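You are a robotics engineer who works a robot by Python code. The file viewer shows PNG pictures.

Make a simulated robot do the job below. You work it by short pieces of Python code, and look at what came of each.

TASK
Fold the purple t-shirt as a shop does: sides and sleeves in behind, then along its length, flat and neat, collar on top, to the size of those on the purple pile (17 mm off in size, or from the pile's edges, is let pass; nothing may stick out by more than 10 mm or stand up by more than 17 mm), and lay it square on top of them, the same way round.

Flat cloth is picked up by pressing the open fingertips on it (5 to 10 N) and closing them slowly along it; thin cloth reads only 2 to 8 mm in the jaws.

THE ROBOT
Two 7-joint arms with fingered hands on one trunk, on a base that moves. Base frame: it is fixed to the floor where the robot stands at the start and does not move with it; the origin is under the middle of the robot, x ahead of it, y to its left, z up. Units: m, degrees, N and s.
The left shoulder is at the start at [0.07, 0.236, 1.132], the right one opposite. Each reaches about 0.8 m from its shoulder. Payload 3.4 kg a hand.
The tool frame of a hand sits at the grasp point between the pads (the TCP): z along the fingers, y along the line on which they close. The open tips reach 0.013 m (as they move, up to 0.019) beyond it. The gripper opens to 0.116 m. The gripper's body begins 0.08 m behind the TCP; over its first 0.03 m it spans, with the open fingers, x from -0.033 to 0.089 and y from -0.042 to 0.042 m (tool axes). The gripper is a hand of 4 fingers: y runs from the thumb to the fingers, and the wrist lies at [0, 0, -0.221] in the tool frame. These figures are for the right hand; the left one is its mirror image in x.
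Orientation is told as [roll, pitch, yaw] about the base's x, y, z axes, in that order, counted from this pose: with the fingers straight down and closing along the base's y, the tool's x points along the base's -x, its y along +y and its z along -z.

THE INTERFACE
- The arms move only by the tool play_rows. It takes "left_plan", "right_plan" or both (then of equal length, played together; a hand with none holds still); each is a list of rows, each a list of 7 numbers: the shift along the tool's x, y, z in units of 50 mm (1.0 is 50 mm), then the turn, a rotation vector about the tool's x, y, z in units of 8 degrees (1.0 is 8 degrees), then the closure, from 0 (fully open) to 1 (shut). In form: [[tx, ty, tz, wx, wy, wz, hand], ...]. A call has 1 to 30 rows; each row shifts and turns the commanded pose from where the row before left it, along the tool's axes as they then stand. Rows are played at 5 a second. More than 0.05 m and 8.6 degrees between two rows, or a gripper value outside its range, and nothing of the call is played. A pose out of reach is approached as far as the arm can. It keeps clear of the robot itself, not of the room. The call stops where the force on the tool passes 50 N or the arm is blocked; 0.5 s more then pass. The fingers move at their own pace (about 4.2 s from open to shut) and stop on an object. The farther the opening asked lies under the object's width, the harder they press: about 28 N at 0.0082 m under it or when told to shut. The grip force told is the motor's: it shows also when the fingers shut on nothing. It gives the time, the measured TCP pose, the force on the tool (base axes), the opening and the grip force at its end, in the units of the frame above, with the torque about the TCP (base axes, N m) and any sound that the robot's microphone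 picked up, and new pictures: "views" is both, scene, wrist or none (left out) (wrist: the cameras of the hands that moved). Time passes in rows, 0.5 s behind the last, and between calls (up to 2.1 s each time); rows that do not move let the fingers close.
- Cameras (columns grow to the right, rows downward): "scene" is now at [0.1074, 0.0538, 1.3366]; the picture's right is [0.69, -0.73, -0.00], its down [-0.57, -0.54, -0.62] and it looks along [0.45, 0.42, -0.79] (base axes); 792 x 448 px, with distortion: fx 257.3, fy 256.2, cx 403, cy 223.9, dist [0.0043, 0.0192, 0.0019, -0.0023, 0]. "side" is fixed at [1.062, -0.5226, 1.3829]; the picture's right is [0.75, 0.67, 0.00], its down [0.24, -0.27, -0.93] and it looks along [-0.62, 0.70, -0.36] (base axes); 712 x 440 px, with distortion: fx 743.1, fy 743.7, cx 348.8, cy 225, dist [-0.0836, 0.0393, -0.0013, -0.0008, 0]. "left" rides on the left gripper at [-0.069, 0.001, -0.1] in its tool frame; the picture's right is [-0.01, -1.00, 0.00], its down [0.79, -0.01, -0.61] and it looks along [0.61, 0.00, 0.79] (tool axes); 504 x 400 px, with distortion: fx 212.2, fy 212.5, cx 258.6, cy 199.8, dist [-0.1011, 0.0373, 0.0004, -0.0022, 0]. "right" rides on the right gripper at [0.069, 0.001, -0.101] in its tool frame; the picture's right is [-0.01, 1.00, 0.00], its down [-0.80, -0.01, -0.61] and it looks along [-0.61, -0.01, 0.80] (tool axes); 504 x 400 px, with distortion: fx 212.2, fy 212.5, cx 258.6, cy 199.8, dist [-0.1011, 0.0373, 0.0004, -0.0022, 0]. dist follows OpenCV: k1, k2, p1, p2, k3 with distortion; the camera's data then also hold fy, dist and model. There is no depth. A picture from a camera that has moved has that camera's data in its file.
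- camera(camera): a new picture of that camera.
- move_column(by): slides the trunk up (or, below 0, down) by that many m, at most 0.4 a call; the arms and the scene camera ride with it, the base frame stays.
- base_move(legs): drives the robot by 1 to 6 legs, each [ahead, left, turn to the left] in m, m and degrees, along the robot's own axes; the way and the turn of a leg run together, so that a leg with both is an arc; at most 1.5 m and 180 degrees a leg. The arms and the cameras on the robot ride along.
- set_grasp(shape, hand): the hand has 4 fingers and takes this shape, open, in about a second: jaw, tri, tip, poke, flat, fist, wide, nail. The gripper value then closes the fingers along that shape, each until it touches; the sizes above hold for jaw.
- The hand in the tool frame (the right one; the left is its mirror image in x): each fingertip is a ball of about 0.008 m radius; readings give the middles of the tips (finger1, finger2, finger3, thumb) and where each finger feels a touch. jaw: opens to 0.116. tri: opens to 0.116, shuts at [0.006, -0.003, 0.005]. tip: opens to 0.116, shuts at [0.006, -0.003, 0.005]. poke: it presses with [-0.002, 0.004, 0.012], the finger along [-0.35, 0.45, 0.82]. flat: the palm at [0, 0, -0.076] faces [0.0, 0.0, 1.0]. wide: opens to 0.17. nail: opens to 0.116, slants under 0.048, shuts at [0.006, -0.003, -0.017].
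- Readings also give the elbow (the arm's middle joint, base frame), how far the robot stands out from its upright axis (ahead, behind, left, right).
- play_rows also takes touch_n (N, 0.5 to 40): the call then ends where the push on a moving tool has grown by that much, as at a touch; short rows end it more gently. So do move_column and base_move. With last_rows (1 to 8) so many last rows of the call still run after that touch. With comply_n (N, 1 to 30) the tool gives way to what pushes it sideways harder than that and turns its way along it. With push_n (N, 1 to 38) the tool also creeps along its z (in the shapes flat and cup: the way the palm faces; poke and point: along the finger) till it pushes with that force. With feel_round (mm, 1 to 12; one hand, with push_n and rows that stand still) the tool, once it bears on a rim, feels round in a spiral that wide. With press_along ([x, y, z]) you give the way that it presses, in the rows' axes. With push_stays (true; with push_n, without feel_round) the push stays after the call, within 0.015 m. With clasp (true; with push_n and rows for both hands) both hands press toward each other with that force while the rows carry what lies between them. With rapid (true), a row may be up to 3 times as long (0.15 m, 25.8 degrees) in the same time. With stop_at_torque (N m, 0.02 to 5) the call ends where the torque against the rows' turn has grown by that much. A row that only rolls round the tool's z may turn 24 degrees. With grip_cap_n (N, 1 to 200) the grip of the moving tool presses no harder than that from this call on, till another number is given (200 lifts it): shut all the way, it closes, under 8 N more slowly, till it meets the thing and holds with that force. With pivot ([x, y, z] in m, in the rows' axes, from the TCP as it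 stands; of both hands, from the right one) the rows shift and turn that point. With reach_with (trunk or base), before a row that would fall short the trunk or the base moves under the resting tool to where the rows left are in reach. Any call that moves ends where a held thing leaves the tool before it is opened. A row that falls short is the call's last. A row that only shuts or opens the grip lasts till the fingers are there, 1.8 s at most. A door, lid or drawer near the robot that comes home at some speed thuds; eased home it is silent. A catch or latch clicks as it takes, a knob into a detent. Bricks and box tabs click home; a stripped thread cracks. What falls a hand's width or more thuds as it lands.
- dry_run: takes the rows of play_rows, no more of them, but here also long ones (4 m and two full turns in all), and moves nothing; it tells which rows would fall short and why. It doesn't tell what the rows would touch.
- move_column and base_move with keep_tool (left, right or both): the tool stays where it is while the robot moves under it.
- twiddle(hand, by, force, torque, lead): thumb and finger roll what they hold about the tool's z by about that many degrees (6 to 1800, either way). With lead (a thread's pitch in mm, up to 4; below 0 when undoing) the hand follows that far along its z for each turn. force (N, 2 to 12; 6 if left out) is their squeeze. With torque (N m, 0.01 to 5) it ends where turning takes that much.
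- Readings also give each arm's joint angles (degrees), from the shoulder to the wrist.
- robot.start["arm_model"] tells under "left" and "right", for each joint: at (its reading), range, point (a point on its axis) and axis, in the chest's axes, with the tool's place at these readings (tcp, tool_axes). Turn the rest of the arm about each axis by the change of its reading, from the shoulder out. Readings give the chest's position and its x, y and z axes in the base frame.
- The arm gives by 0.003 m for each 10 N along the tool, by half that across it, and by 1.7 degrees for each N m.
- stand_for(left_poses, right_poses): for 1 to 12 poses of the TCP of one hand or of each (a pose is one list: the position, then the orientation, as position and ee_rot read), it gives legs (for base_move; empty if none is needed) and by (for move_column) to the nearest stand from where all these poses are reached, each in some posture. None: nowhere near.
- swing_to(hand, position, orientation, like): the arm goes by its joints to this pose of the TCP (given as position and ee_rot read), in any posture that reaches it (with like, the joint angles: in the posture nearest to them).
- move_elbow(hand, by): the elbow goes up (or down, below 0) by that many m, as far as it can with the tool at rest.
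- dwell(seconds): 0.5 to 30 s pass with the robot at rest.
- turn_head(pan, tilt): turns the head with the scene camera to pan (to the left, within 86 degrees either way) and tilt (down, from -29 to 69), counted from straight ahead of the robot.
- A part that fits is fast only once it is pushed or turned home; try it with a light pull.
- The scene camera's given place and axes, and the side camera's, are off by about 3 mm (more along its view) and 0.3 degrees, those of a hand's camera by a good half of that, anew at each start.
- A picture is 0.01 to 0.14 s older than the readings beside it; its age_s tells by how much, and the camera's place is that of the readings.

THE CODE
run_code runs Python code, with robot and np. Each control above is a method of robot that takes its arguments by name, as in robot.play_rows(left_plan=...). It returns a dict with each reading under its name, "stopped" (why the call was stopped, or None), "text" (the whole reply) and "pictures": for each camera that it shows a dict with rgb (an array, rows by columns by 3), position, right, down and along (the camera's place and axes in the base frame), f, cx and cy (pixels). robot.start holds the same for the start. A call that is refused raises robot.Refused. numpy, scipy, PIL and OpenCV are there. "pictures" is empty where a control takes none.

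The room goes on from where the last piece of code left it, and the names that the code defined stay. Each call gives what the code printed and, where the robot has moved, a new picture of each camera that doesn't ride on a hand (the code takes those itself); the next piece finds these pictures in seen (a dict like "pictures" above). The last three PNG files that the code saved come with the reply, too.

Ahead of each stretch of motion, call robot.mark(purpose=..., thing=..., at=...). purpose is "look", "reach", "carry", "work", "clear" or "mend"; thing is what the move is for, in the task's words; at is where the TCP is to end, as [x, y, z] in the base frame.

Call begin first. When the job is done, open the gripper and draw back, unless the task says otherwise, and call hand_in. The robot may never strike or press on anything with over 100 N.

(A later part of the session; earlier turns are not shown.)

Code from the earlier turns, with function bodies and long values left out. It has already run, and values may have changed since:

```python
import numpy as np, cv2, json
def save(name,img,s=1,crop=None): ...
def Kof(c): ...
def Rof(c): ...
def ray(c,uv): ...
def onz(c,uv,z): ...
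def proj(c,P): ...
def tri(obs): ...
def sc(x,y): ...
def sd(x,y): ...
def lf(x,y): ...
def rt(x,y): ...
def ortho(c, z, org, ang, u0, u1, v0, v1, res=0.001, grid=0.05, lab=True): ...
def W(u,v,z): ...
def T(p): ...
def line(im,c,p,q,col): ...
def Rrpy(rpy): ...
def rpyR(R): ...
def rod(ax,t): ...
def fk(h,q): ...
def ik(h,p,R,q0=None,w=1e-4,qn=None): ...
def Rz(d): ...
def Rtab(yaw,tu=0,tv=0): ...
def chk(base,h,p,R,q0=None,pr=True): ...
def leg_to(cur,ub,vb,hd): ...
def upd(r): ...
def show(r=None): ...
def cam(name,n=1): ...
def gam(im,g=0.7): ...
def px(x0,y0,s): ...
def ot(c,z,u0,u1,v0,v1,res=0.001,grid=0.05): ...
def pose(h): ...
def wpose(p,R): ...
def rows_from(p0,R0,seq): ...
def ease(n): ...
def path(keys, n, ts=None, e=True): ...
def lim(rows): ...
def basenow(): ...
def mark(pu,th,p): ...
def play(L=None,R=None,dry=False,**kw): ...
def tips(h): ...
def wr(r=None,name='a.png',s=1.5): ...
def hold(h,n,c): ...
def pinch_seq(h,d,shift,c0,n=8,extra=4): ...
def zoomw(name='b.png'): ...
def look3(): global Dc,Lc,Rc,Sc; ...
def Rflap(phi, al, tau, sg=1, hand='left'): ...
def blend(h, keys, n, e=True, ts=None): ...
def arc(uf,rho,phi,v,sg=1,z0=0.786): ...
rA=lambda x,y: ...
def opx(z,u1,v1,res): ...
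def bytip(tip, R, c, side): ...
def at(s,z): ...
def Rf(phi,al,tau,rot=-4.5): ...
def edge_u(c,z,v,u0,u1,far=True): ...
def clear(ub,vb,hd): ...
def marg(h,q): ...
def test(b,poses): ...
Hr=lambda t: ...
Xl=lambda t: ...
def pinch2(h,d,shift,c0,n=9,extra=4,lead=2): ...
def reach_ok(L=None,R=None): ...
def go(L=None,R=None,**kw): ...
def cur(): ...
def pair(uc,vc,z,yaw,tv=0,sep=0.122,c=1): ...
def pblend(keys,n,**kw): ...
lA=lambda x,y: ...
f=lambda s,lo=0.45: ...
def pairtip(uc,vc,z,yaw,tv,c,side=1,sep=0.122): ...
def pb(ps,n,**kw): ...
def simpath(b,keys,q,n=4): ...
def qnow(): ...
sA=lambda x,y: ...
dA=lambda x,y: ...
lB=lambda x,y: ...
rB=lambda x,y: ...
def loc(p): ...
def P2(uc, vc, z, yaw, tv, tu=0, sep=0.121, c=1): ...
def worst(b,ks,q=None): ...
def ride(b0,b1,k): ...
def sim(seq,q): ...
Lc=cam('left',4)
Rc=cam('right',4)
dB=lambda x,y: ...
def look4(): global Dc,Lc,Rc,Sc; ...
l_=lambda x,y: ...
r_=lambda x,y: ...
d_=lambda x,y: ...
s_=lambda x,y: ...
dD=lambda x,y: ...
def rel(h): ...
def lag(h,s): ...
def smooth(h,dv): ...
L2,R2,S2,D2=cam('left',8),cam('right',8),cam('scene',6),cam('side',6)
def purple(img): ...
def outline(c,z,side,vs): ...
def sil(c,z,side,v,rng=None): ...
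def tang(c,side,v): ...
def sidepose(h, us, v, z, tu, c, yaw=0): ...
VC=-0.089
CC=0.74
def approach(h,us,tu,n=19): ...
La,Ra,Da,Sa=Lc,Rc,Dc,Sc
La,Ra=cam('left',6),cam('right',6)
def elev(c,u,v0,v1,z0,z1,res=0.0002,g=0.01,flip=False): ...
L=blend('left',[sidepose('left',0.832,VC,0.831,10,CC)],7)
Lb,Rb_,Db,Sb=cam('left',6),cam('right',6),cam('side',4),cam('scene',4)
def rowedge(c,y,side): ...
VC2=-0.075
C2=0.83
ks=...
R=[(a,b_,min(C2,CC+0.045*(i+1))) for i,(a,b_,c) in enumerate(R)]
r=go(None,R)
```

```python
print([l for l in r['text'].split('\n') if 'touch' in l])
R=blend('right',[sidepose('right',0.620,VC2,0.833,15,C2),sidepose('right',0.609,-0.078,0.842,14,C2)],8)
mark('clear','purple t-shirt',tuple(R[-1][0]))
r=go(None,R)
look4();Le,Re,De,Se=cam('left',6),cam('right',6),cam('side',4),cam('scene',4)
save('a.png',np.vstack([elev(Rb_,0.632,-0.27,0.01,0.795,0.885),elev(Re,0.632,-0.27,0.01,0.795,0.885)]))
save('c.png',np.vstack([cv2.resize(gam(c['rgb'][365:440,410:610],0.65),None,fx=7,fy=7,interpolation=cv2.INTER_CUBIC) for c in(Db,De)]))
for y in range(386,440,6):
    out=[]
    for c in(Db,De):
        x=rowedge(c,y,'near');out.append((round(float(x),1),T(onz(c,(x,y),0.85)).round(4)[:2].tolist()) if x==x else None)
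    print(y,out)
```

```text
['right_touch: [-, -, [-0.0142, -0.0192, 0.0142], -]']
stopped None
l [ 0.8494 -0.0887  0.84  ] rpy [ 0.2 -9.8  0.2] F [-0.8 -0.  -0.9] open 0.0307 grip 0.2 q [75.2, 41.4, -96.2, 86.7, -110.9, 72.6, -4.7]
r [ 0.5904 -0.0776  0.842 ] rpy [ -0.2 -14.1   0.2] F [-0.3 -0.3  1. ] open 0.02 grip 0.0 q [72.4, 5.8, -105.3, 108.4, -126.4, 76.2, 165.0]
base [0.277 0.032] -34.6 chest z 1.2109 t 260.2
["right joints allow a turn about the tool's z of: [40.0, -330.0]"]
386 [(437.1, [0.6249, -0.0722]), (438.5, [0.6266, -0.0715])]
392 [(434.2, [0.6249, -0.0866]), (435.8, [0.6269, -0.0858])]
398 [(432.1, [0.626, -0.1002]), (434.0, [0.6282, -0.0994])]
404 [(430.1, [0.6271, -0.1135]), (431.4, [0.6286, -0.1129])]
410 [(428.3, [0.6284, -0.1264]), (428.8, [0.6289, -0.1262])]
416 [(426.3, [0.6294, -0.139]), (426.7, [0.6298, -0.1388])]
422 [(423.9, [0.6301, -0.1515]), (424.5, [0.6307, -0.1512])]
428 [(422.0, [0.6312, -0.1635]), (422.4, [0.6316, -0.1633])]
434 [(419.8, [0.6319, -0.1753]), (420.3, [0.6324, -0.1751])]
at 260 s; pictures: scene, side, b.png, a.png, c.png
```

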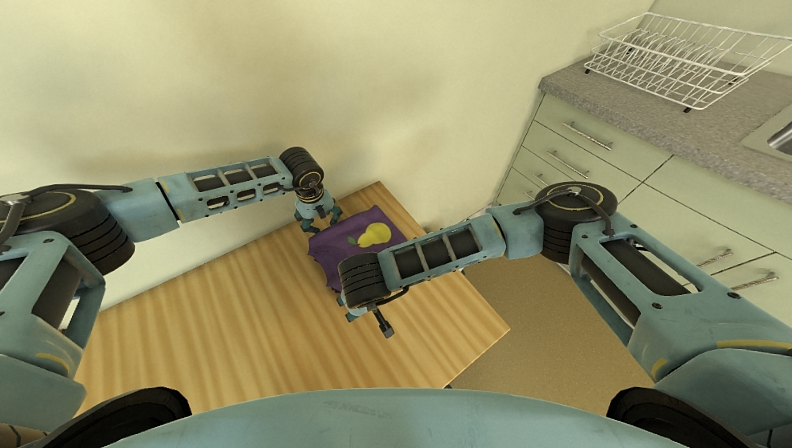

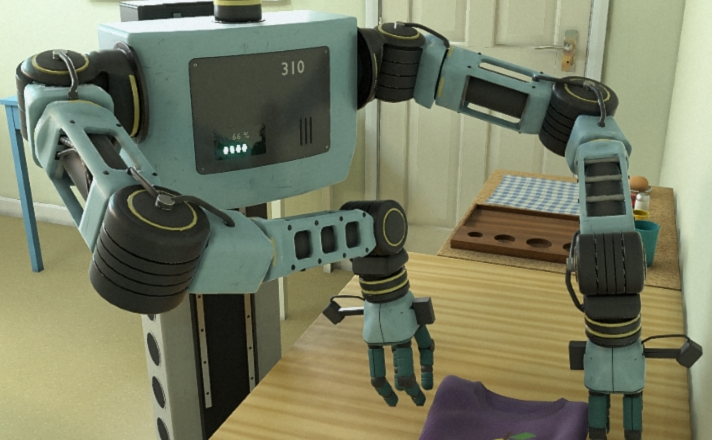

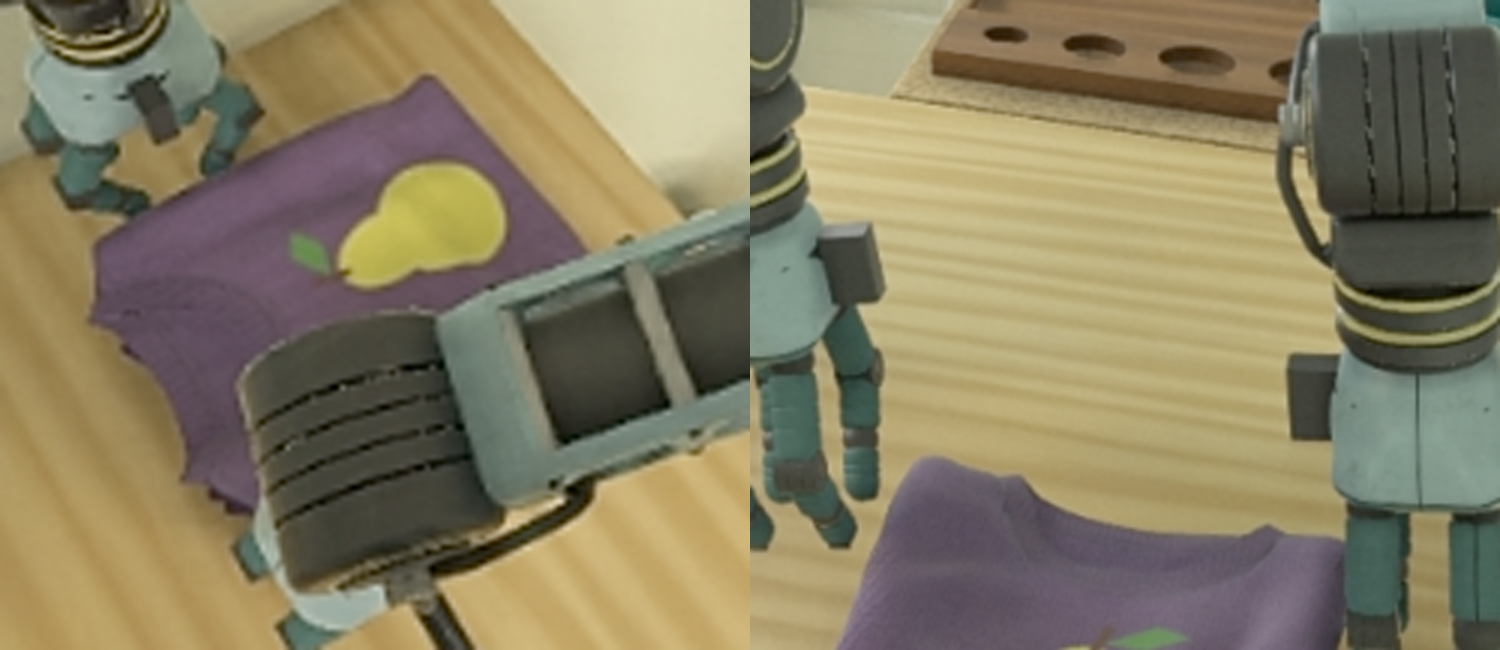

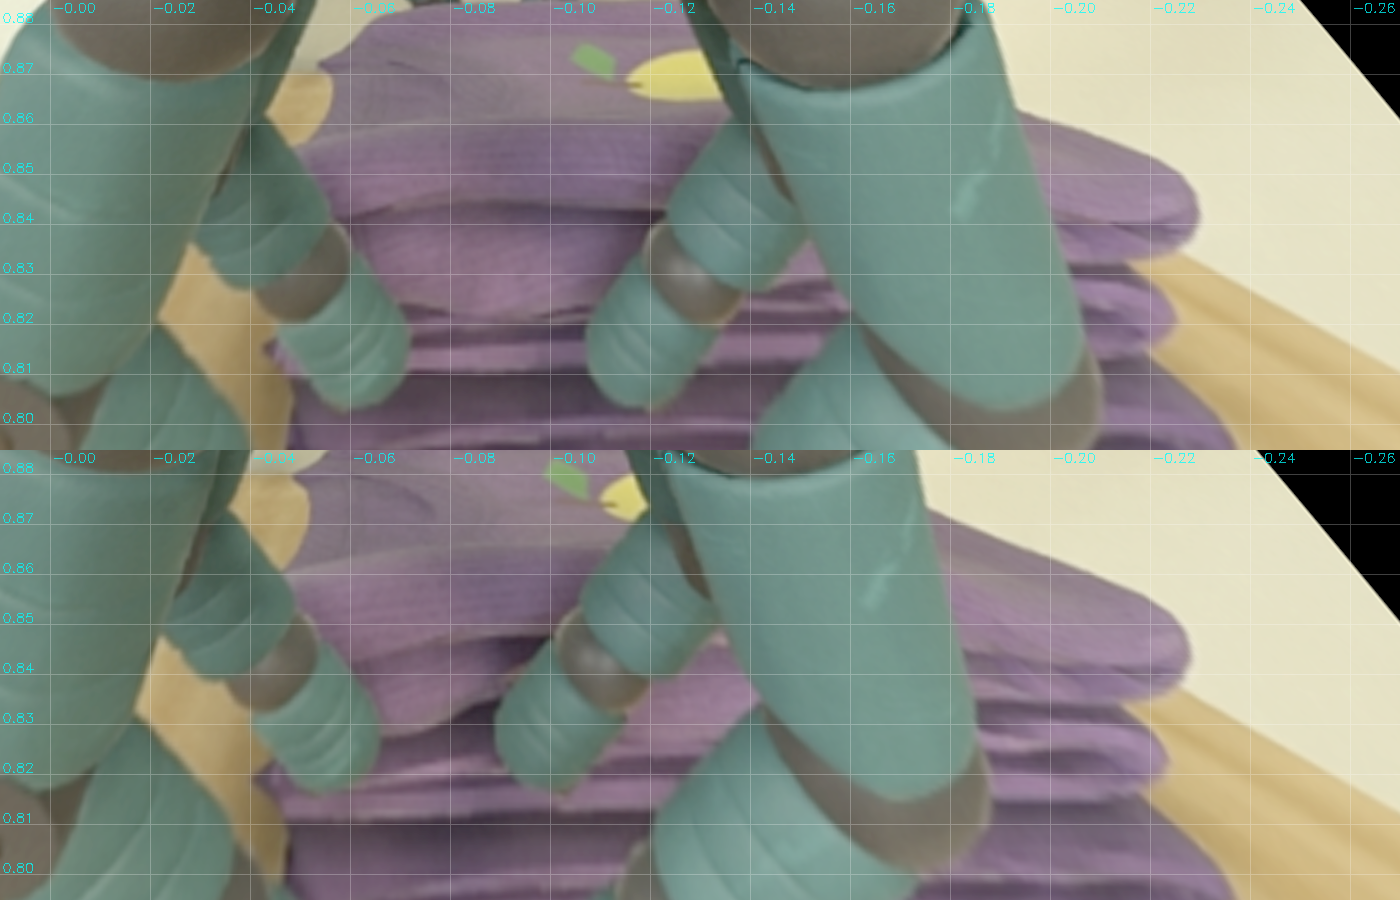

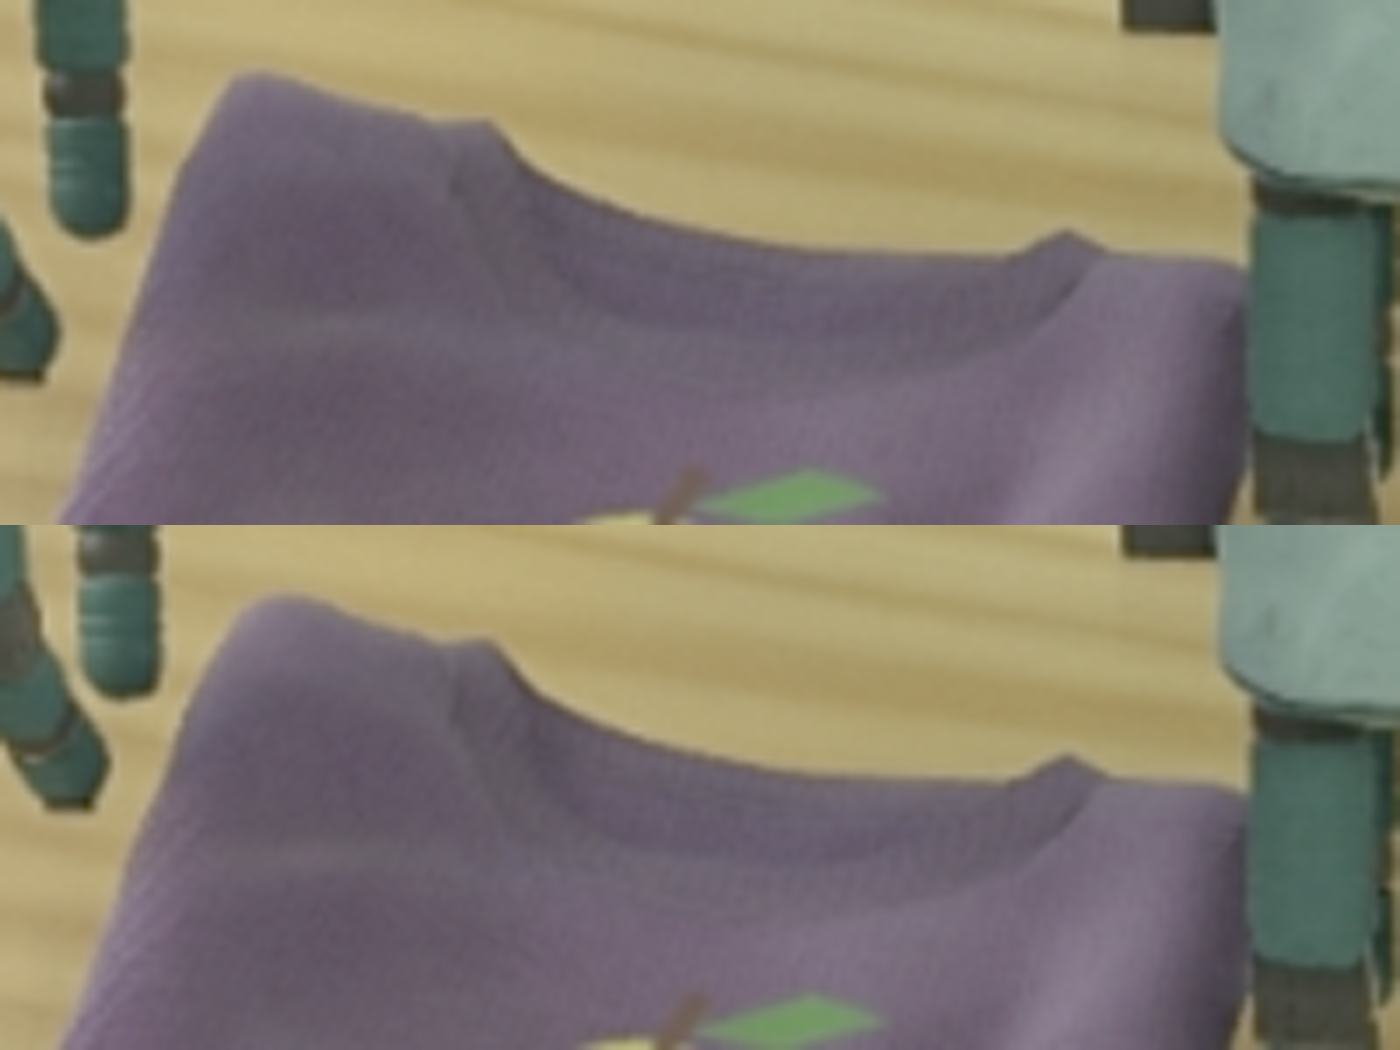

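```python
VP=-0.083
ks=[sidepose('right',0.613,-0.080,0.864,14,C2),sidepose('right',0.628,VP,0.875,13,C2),sidepose('right',0.638,VP,0.866,13,C2),sidepose('right',0.6435,VP,0.843,13,C2)]
R=blend('right',ks,14,ts=[0,0.27,0.5,0.68,1])
mark('work','purple t-shirt, patting its near edge flat',tuple(ks[-1][0]))
r=go(None,R)
p,R_=pose('right')
r=play(None,[(p,R_,C2)]*6,push_n=4)
print(tips('right'),[l for l in r['text'].split('\n') if 'touch' in l])
look4()
save('c.png',np.vstack([elev(Rc,0.635,-0.27,0.01,0.795,0.885)]))
```

```text
stopped None
l [ 0.8493 -0.0887  0.84  ] rpy [ 0.2 -9.8  0.2] F [-0.9  0.  -0.5] open 0.0307 grip 0.1 q [75.2, 41.4, -96.2, 86.6, -110.9, 72.6, -4.7]
r [ 0.6232 -0.0834  0.8441] rpy [ -0.2 -12.9  -0.2] F [-0.4 -0.5  2.8] open 0.02 grip 0.1 q [72.4, 3.6, -102.6, 100.2, -122.4, 75.4, 158.5]
base [0.277 0.032] -34.6 chest z 1.2109 t 263.5
["right joints allow a turn about the tool's z of: [40.0, -340.0]"]
stopped None
l [ 0.8493 -0.0887  0.8401] rpy [ 0.2 -9.8  0.3] F [-0.9  0.  -0.5] open 0.0307 grip 0.1 q [75.2, 41.4, -96.2, 86.6, -110.9, 72.6, -4.7]
r [ 0.623  -0.0836  0.8436] rpy [ -0.2 -12.9  -0.2] F [-0.2  0.1  2.6] open 0.0194 grip 0.0 q [72.3, 3.6, -102.6, 100.2, -122.5, 75.3, 158.5]
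base [0.277 0.032] -34.6 chest z 1.2109 t 264.9
["right joints allow a turn about the tool's z of: [40.0, -340.0]"]
[[ 0.605  -0.0668  0.834 ]
 [ 0.6428 -0.065   0.8442]
 [ 0.6429 -0.1017  0.8423]
 [ 0.6063 -0.1016  0.8343]] []
at 265 s; pictures: scene, side, a.png, b.png, c.png
```

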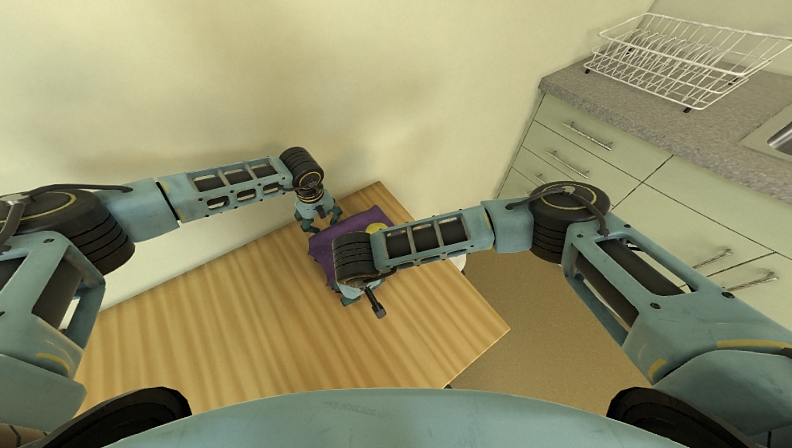

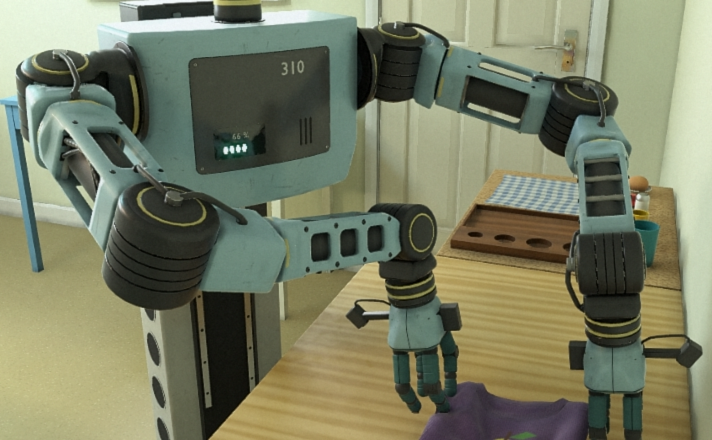

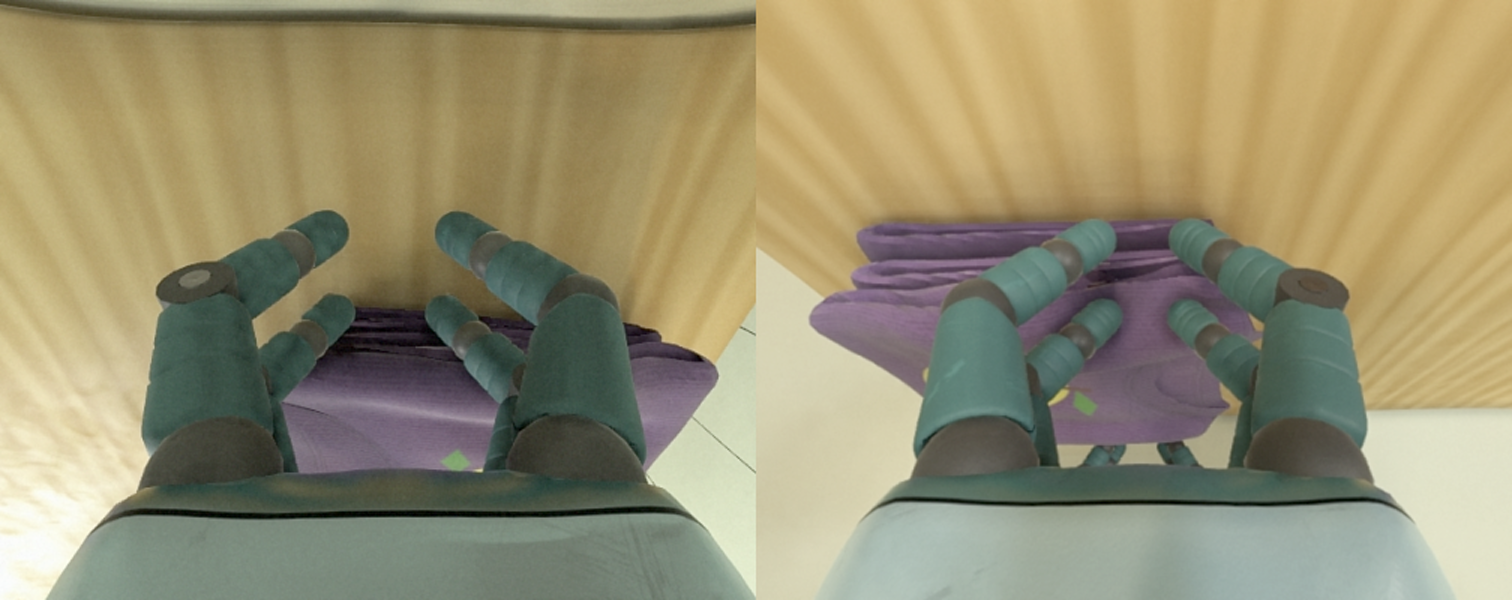

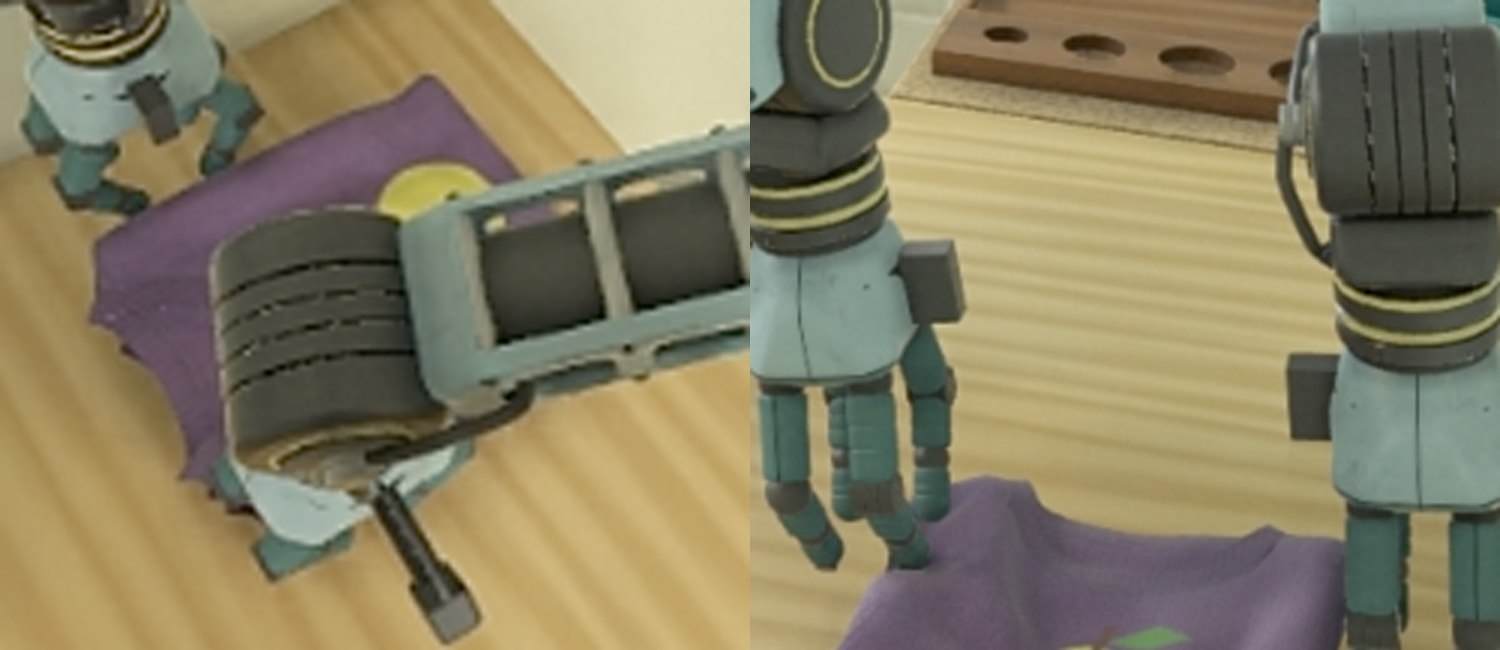

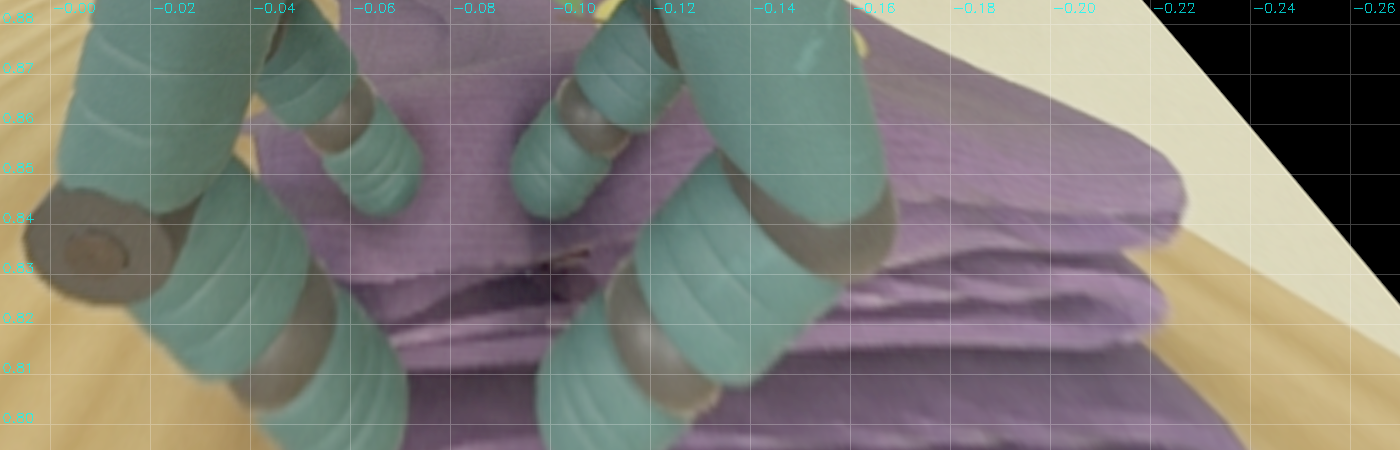

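```python
ks=[sidepose('right',0.639,-0.086,0.868,13,C2),sidepose('right',0.637,-0.118,0.880,13,C2),sidepose('right',0.640,-0.148,0.875,13,C2)]
R=blend('right',ks,10,ts=[0,0.4,0.72,1])
r=go(None,R)
look4();Lf,Rf,Df,Sf=cam('left',6),cam('right',6),cam('side',4),cam('scene',4)
save('c.png',np.vstack([elev(Rf,0.635,-0.27,0.01,0.795,0.885),cv2.resize(gam(Df['rgb'][365:440,410:610],0.65),None,fx=7,fy=7,interpolation=cv2.INTER_CUBIC)]))
print(T(Rf['position']))
```

```text
stopped None
l [ 0.8493 -0.0889  0.84  ] rpy [ 0.2 -9.8  0.2] F [-1.  -0.2 -0.6] open 0.0307 grip 0.0 q [75.2, 41.4, -96.2, 86.7, -111.0, 72.7, -4.6]
r [ 0.621  -0.148   0.8743] rpy [  0.3 -13.1  -0.3] F [-0.6 -0.3  0.6] open 0.0197 grip 0.0 q [76.0, 16.0, -99.0, 107.8, -118.6, 75.4, 151.8]
base [0.277 0.032] -34.6 chest z 1.2109 t 267.4
["right joints allow a turn about the tool's z of: [50.0, -330.0]"]
[ 0.53206169 -0.14710759  0.9565    ]
at 268 s; pictures: scene, side, a.png, b.png, c.png
```

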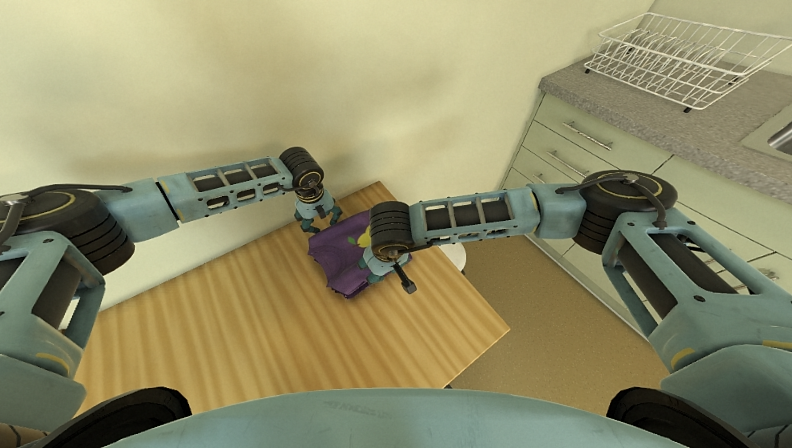

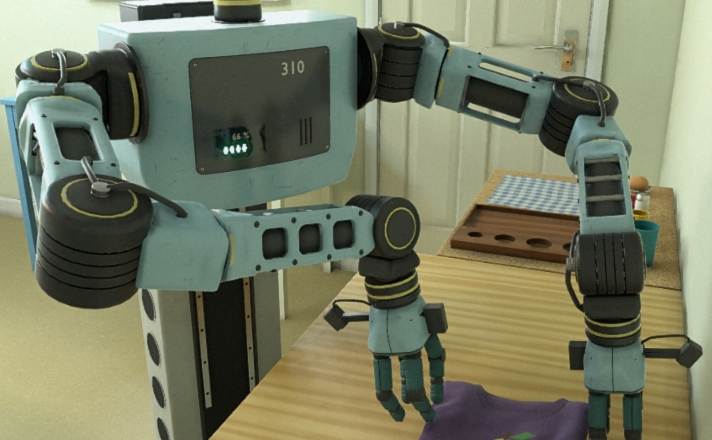

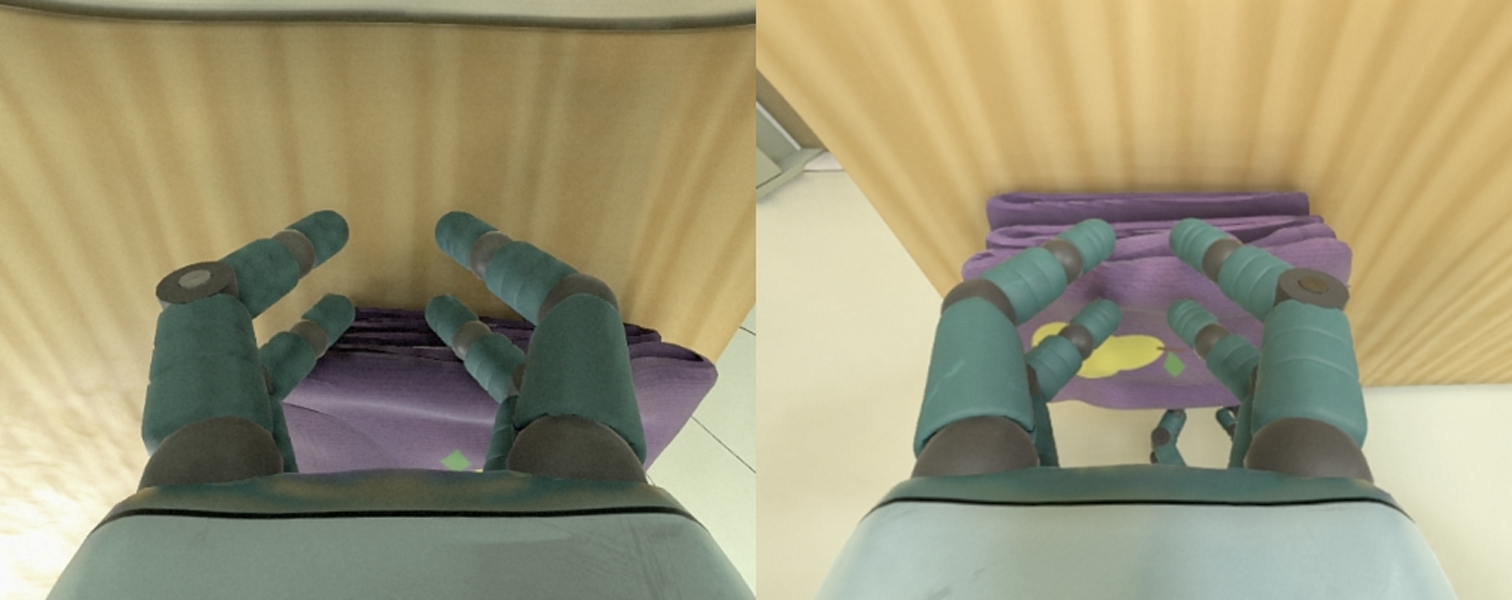

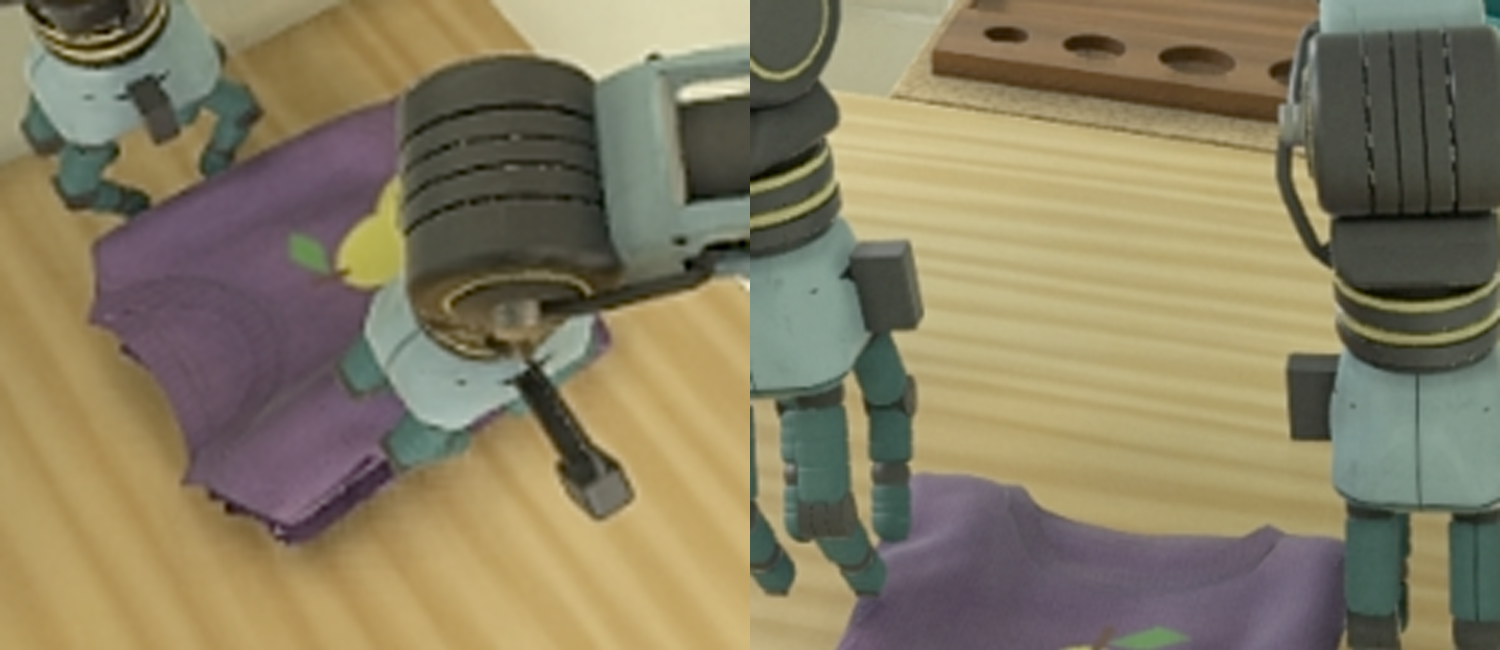

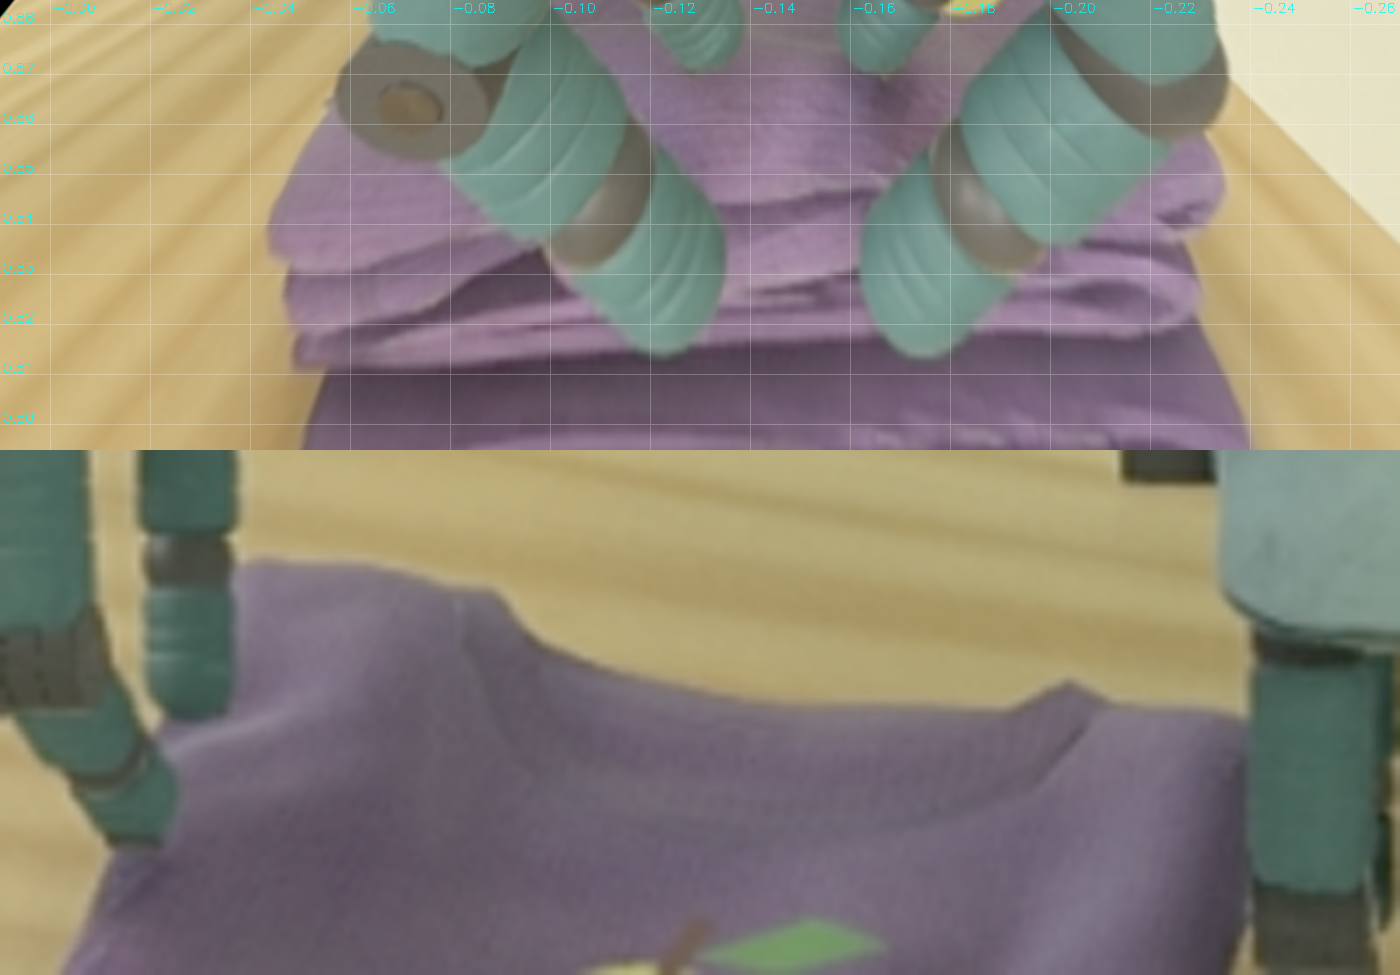

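```python
ks=[sidepose('right',0.6405,-0.149,0.864,13,C2),sidepose('right',0.646,-0.149,0.841,13,C2)]
R=blend('right',ks,8,ts=[0,0.35,1]);R=R+[R[-1]]*4
mark('work','purple t-shirt, patting its near edge flat',tuple(ks[-1][0]))
r=go(None,R)
print(tips('right'))
look4()
```

```text
stopped None
l [ 0.8492 -0.0889  0.8401] rpy [ 0.2 -9.9  0.2] F [-1.1 -0.2 -0.6] open 0.0307 grip 0.0 q [75.2, 41.4, -96.2, 86.7, -111.0, 72.6, -4.7]
r [ 0.6258 -0.1489  0.8425] rpy [  0.3 -13.1   0.3] F [-0.8 -0.   2.9] open 0.0194 grip 0.0 q [72.9, 14.9, -101.3, 103.6, -121.6, 72.2, 150.2]
base [0.277 0.032] -34.6 chest z 1.2109 t 270.0
["right joints allow a turn about the tool's z of: [50.0, -330.0]"]
[[ 0.6076 -0.1323  0.8329]
 [ 0.6454 -0.1304  0.8426]
 [ 0.6458 -0.1663  0.8429]
 [ 0.6093 -0.1671  0.833 ]]
at 270 s; pictures: scene, side, a.png, b.png
```

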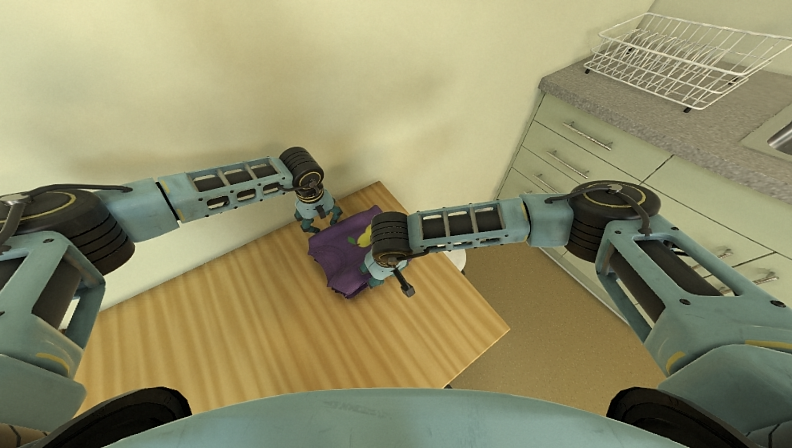

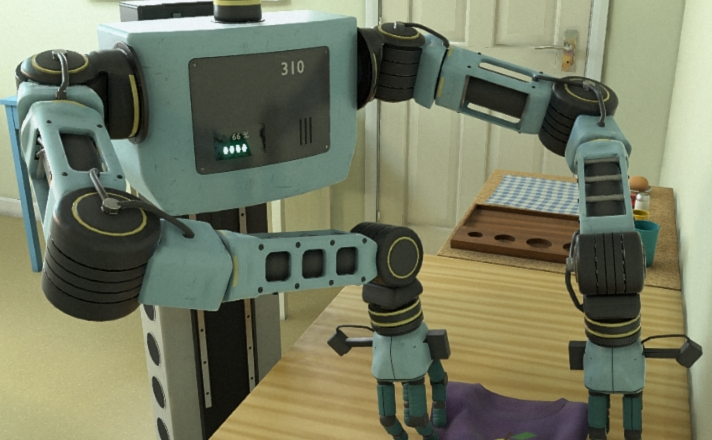

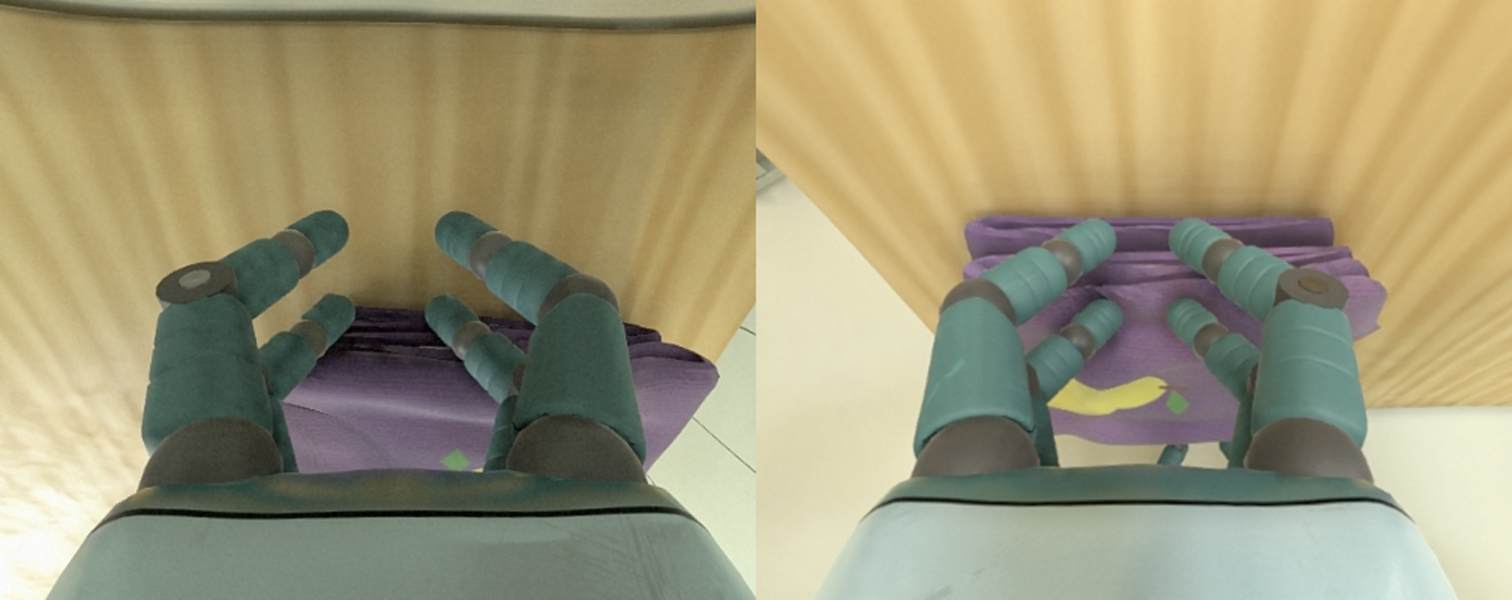

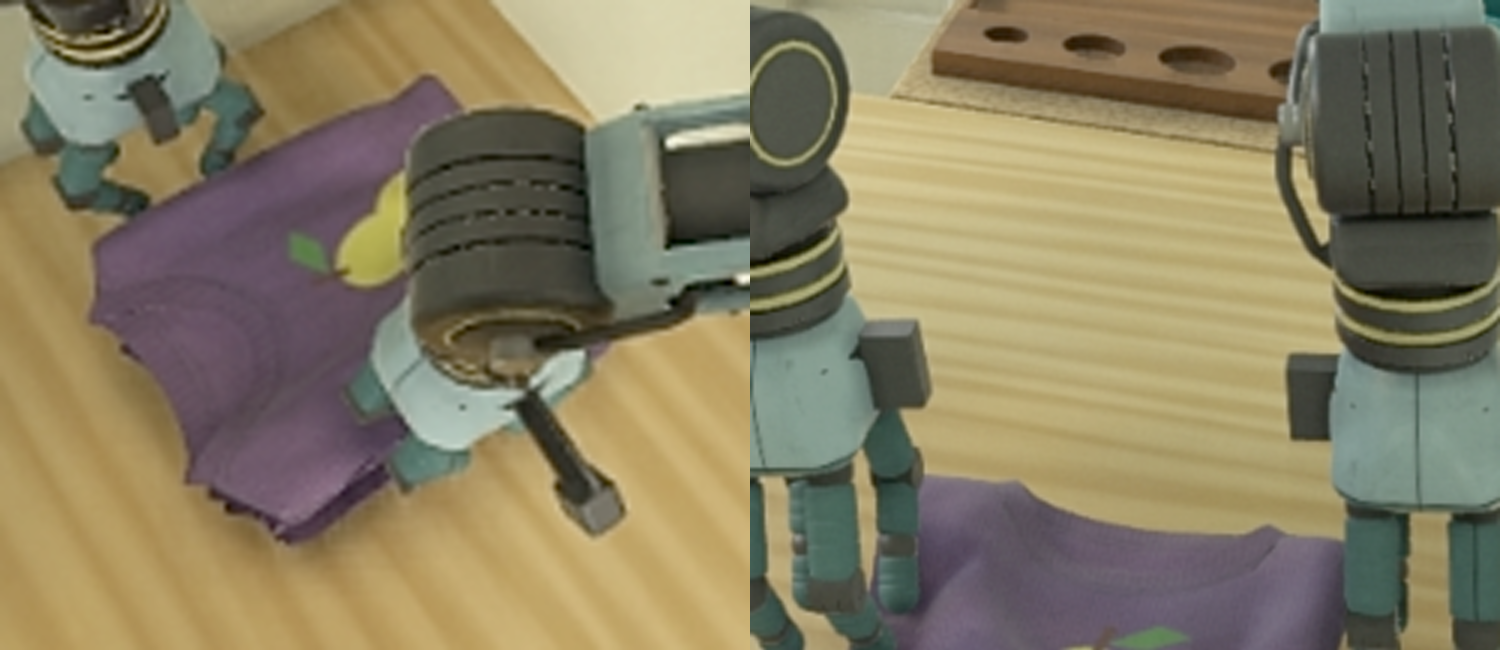

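```python
Rg=cam('right',6);print(T(Rg['position']))
save('a.png',np.vstack([elev(Ra,0.803,-0.27,0.01,0.81,0.87),elev(Re,0.799,-0.27,0.01,0.81,0.87),elev(Rg,0.799,-0.27,0.01,0.81,0.87)]))
```

```text
[ 0.53703476 -0.14865635  0.9247    ]
at 270 s; pictures: a.png
```

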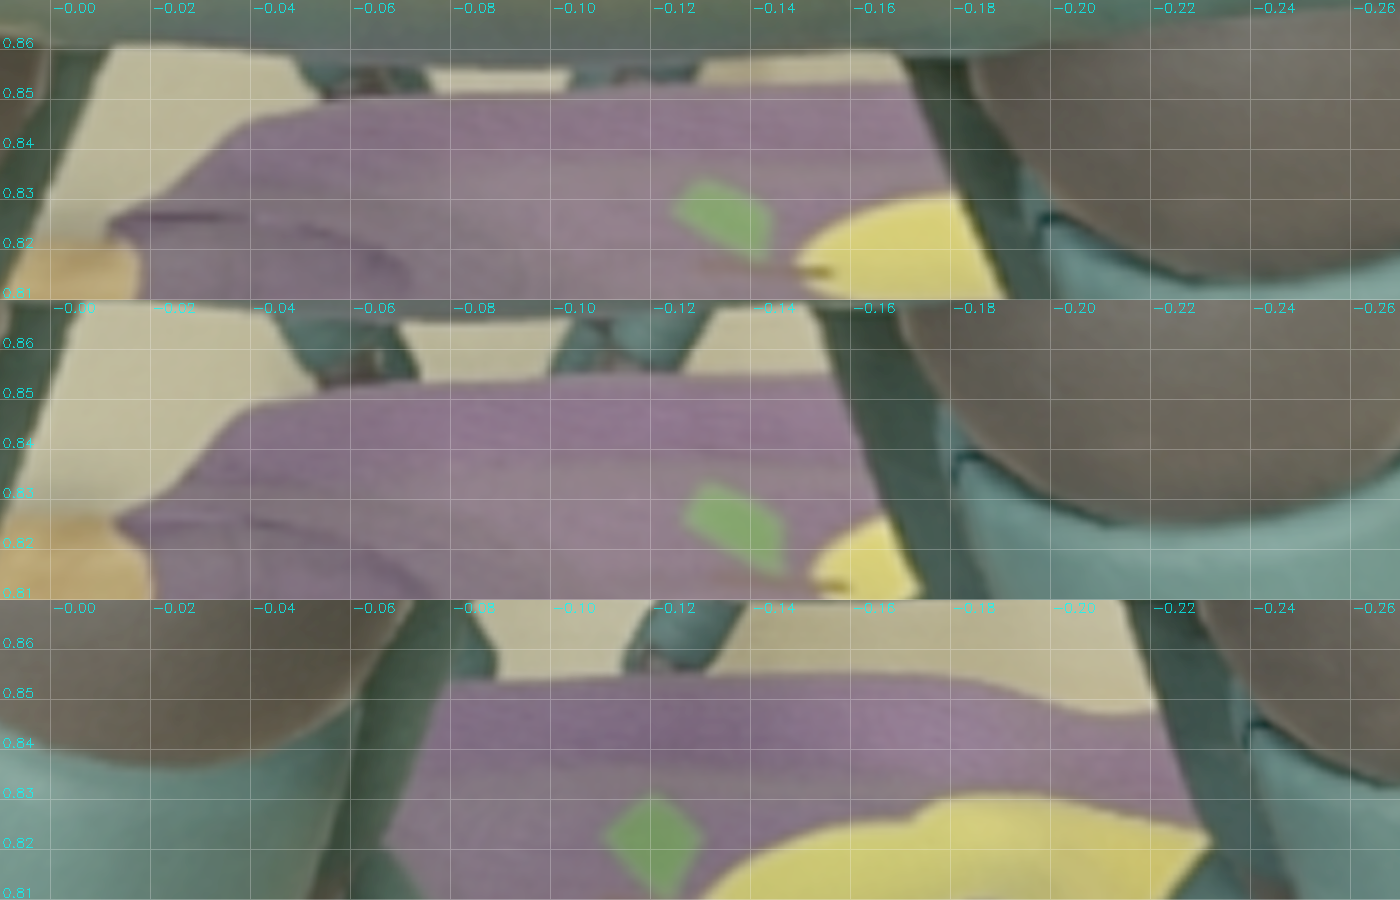

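```python
fin=P2(0.722,-0.135,0.975,2,0,0,0.13,0.0)
pl,Rl=pose('left');pr,Rr=pose('right')
n=20
L=blend('left',[(pl+[0.0,0,0.04],Rl,0.6),(np.array([0.822,-0.11,0.93]),Rtab(1,6,0),0.3),fin[0]],n,ts=[0,0.3,0.62,1])
R=blend('right',[(pr+[-0.003,0,0.042],Rr,0.7),(np.array([0.638,-0.143,0.932]),Rtab(1,7,0),0.35),fin[1]],n,ts=[0,0.3,0.62,1])
L=[(a,b_,float(np.clip(CC-0.048*(i-2),0,CC))) for i,(a,b_,c) in enumerate(L)]
R=[(a,b_,float(np.clip(C2-0.056*(i-4),0,C2))) for i,(a,b_,c) in enumerate(R)]
mark('clear','purple t-shirt',(0.722,-0.135,0.975))
r=go(L,R)
L3,R3,S3,D3=cam('left',8),cam('right',8),cam('scene',6),cam('side',6)
save('a.png',gam(L3['rgb'],0.65),6,(145,70,385,245))
save('b.png',gam(R3['rgb'],0.65),6,(140,70,380,245))
save('c.png',np.hstack([gam(ot(L3,0.84,0.60,0.84,-0.28,0.02,0.0004,0.02),0.7),gam(ot(R3,0.84,0.60,0.84,-0.28,0.02,0.0004,0.02),0.7)]))
vs=np.arange(-0.05,-0.235,-0.02);print(vs.round(2))
for z in(0.83,0.84): print('far',z,outline(L3,z,'far',vs))
for z in(0.83,0.84): print('near',z,outline(R3,z,'near',vs))
```

```text
stopped None
l [ 0.7867 -0.1329  0.9736] rpy [-0.1 -0.3  1.9] F [1.  0.6 0.2] open 0.116 grip 0.0 q [85.4, 37.6, -86.4, 91.8, -94.1, 90.8, 0.6]
r [ 0.6582 -0.1367  0.9736] rpy [-0.3  0.2  1.9] F [-1.4 -0.3  0.6] open 0.116 grip 0.1 q [85.2, 3.1, -87.7, 87.5, -95.1, 92.2, 137.7]
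base [0.277 0.032] -34.6 chest z 1.2109 t 274.6
["left joints allow a turn about the tool's z of: [170.0, -170.0]", "right joints allow a turn about the tool's z of: [30.0, -310.0]"]
[-0.05 -0.07 -0.09 -0.11 -0.13 -0.15 -0.17 -0.19 -0.21 -0.23]
far 0.83 [0.8154 0.8152 0.8142 0.8136 0.813  0.8122 0.8114 0.8122 0.8146 0.8152]
far 0.84 [0.8172 0.8168 0.8158 0.815  0.8148 0.8138 0.813  0.814  0.8162 0.816 ]
near 0.83 [0.6292 0.6248 0.6256 0.6264 0.6264 0.627  0.628  0.6284 0.6268 0.6338]
near 0.84 [0.6286 0.6238 0.624  0.625  0.625  0.6254 0.6264 0.6268 0.6254 0.6386]
at 275 s; pictures: scene, side, a.png, b.png, c.png
```

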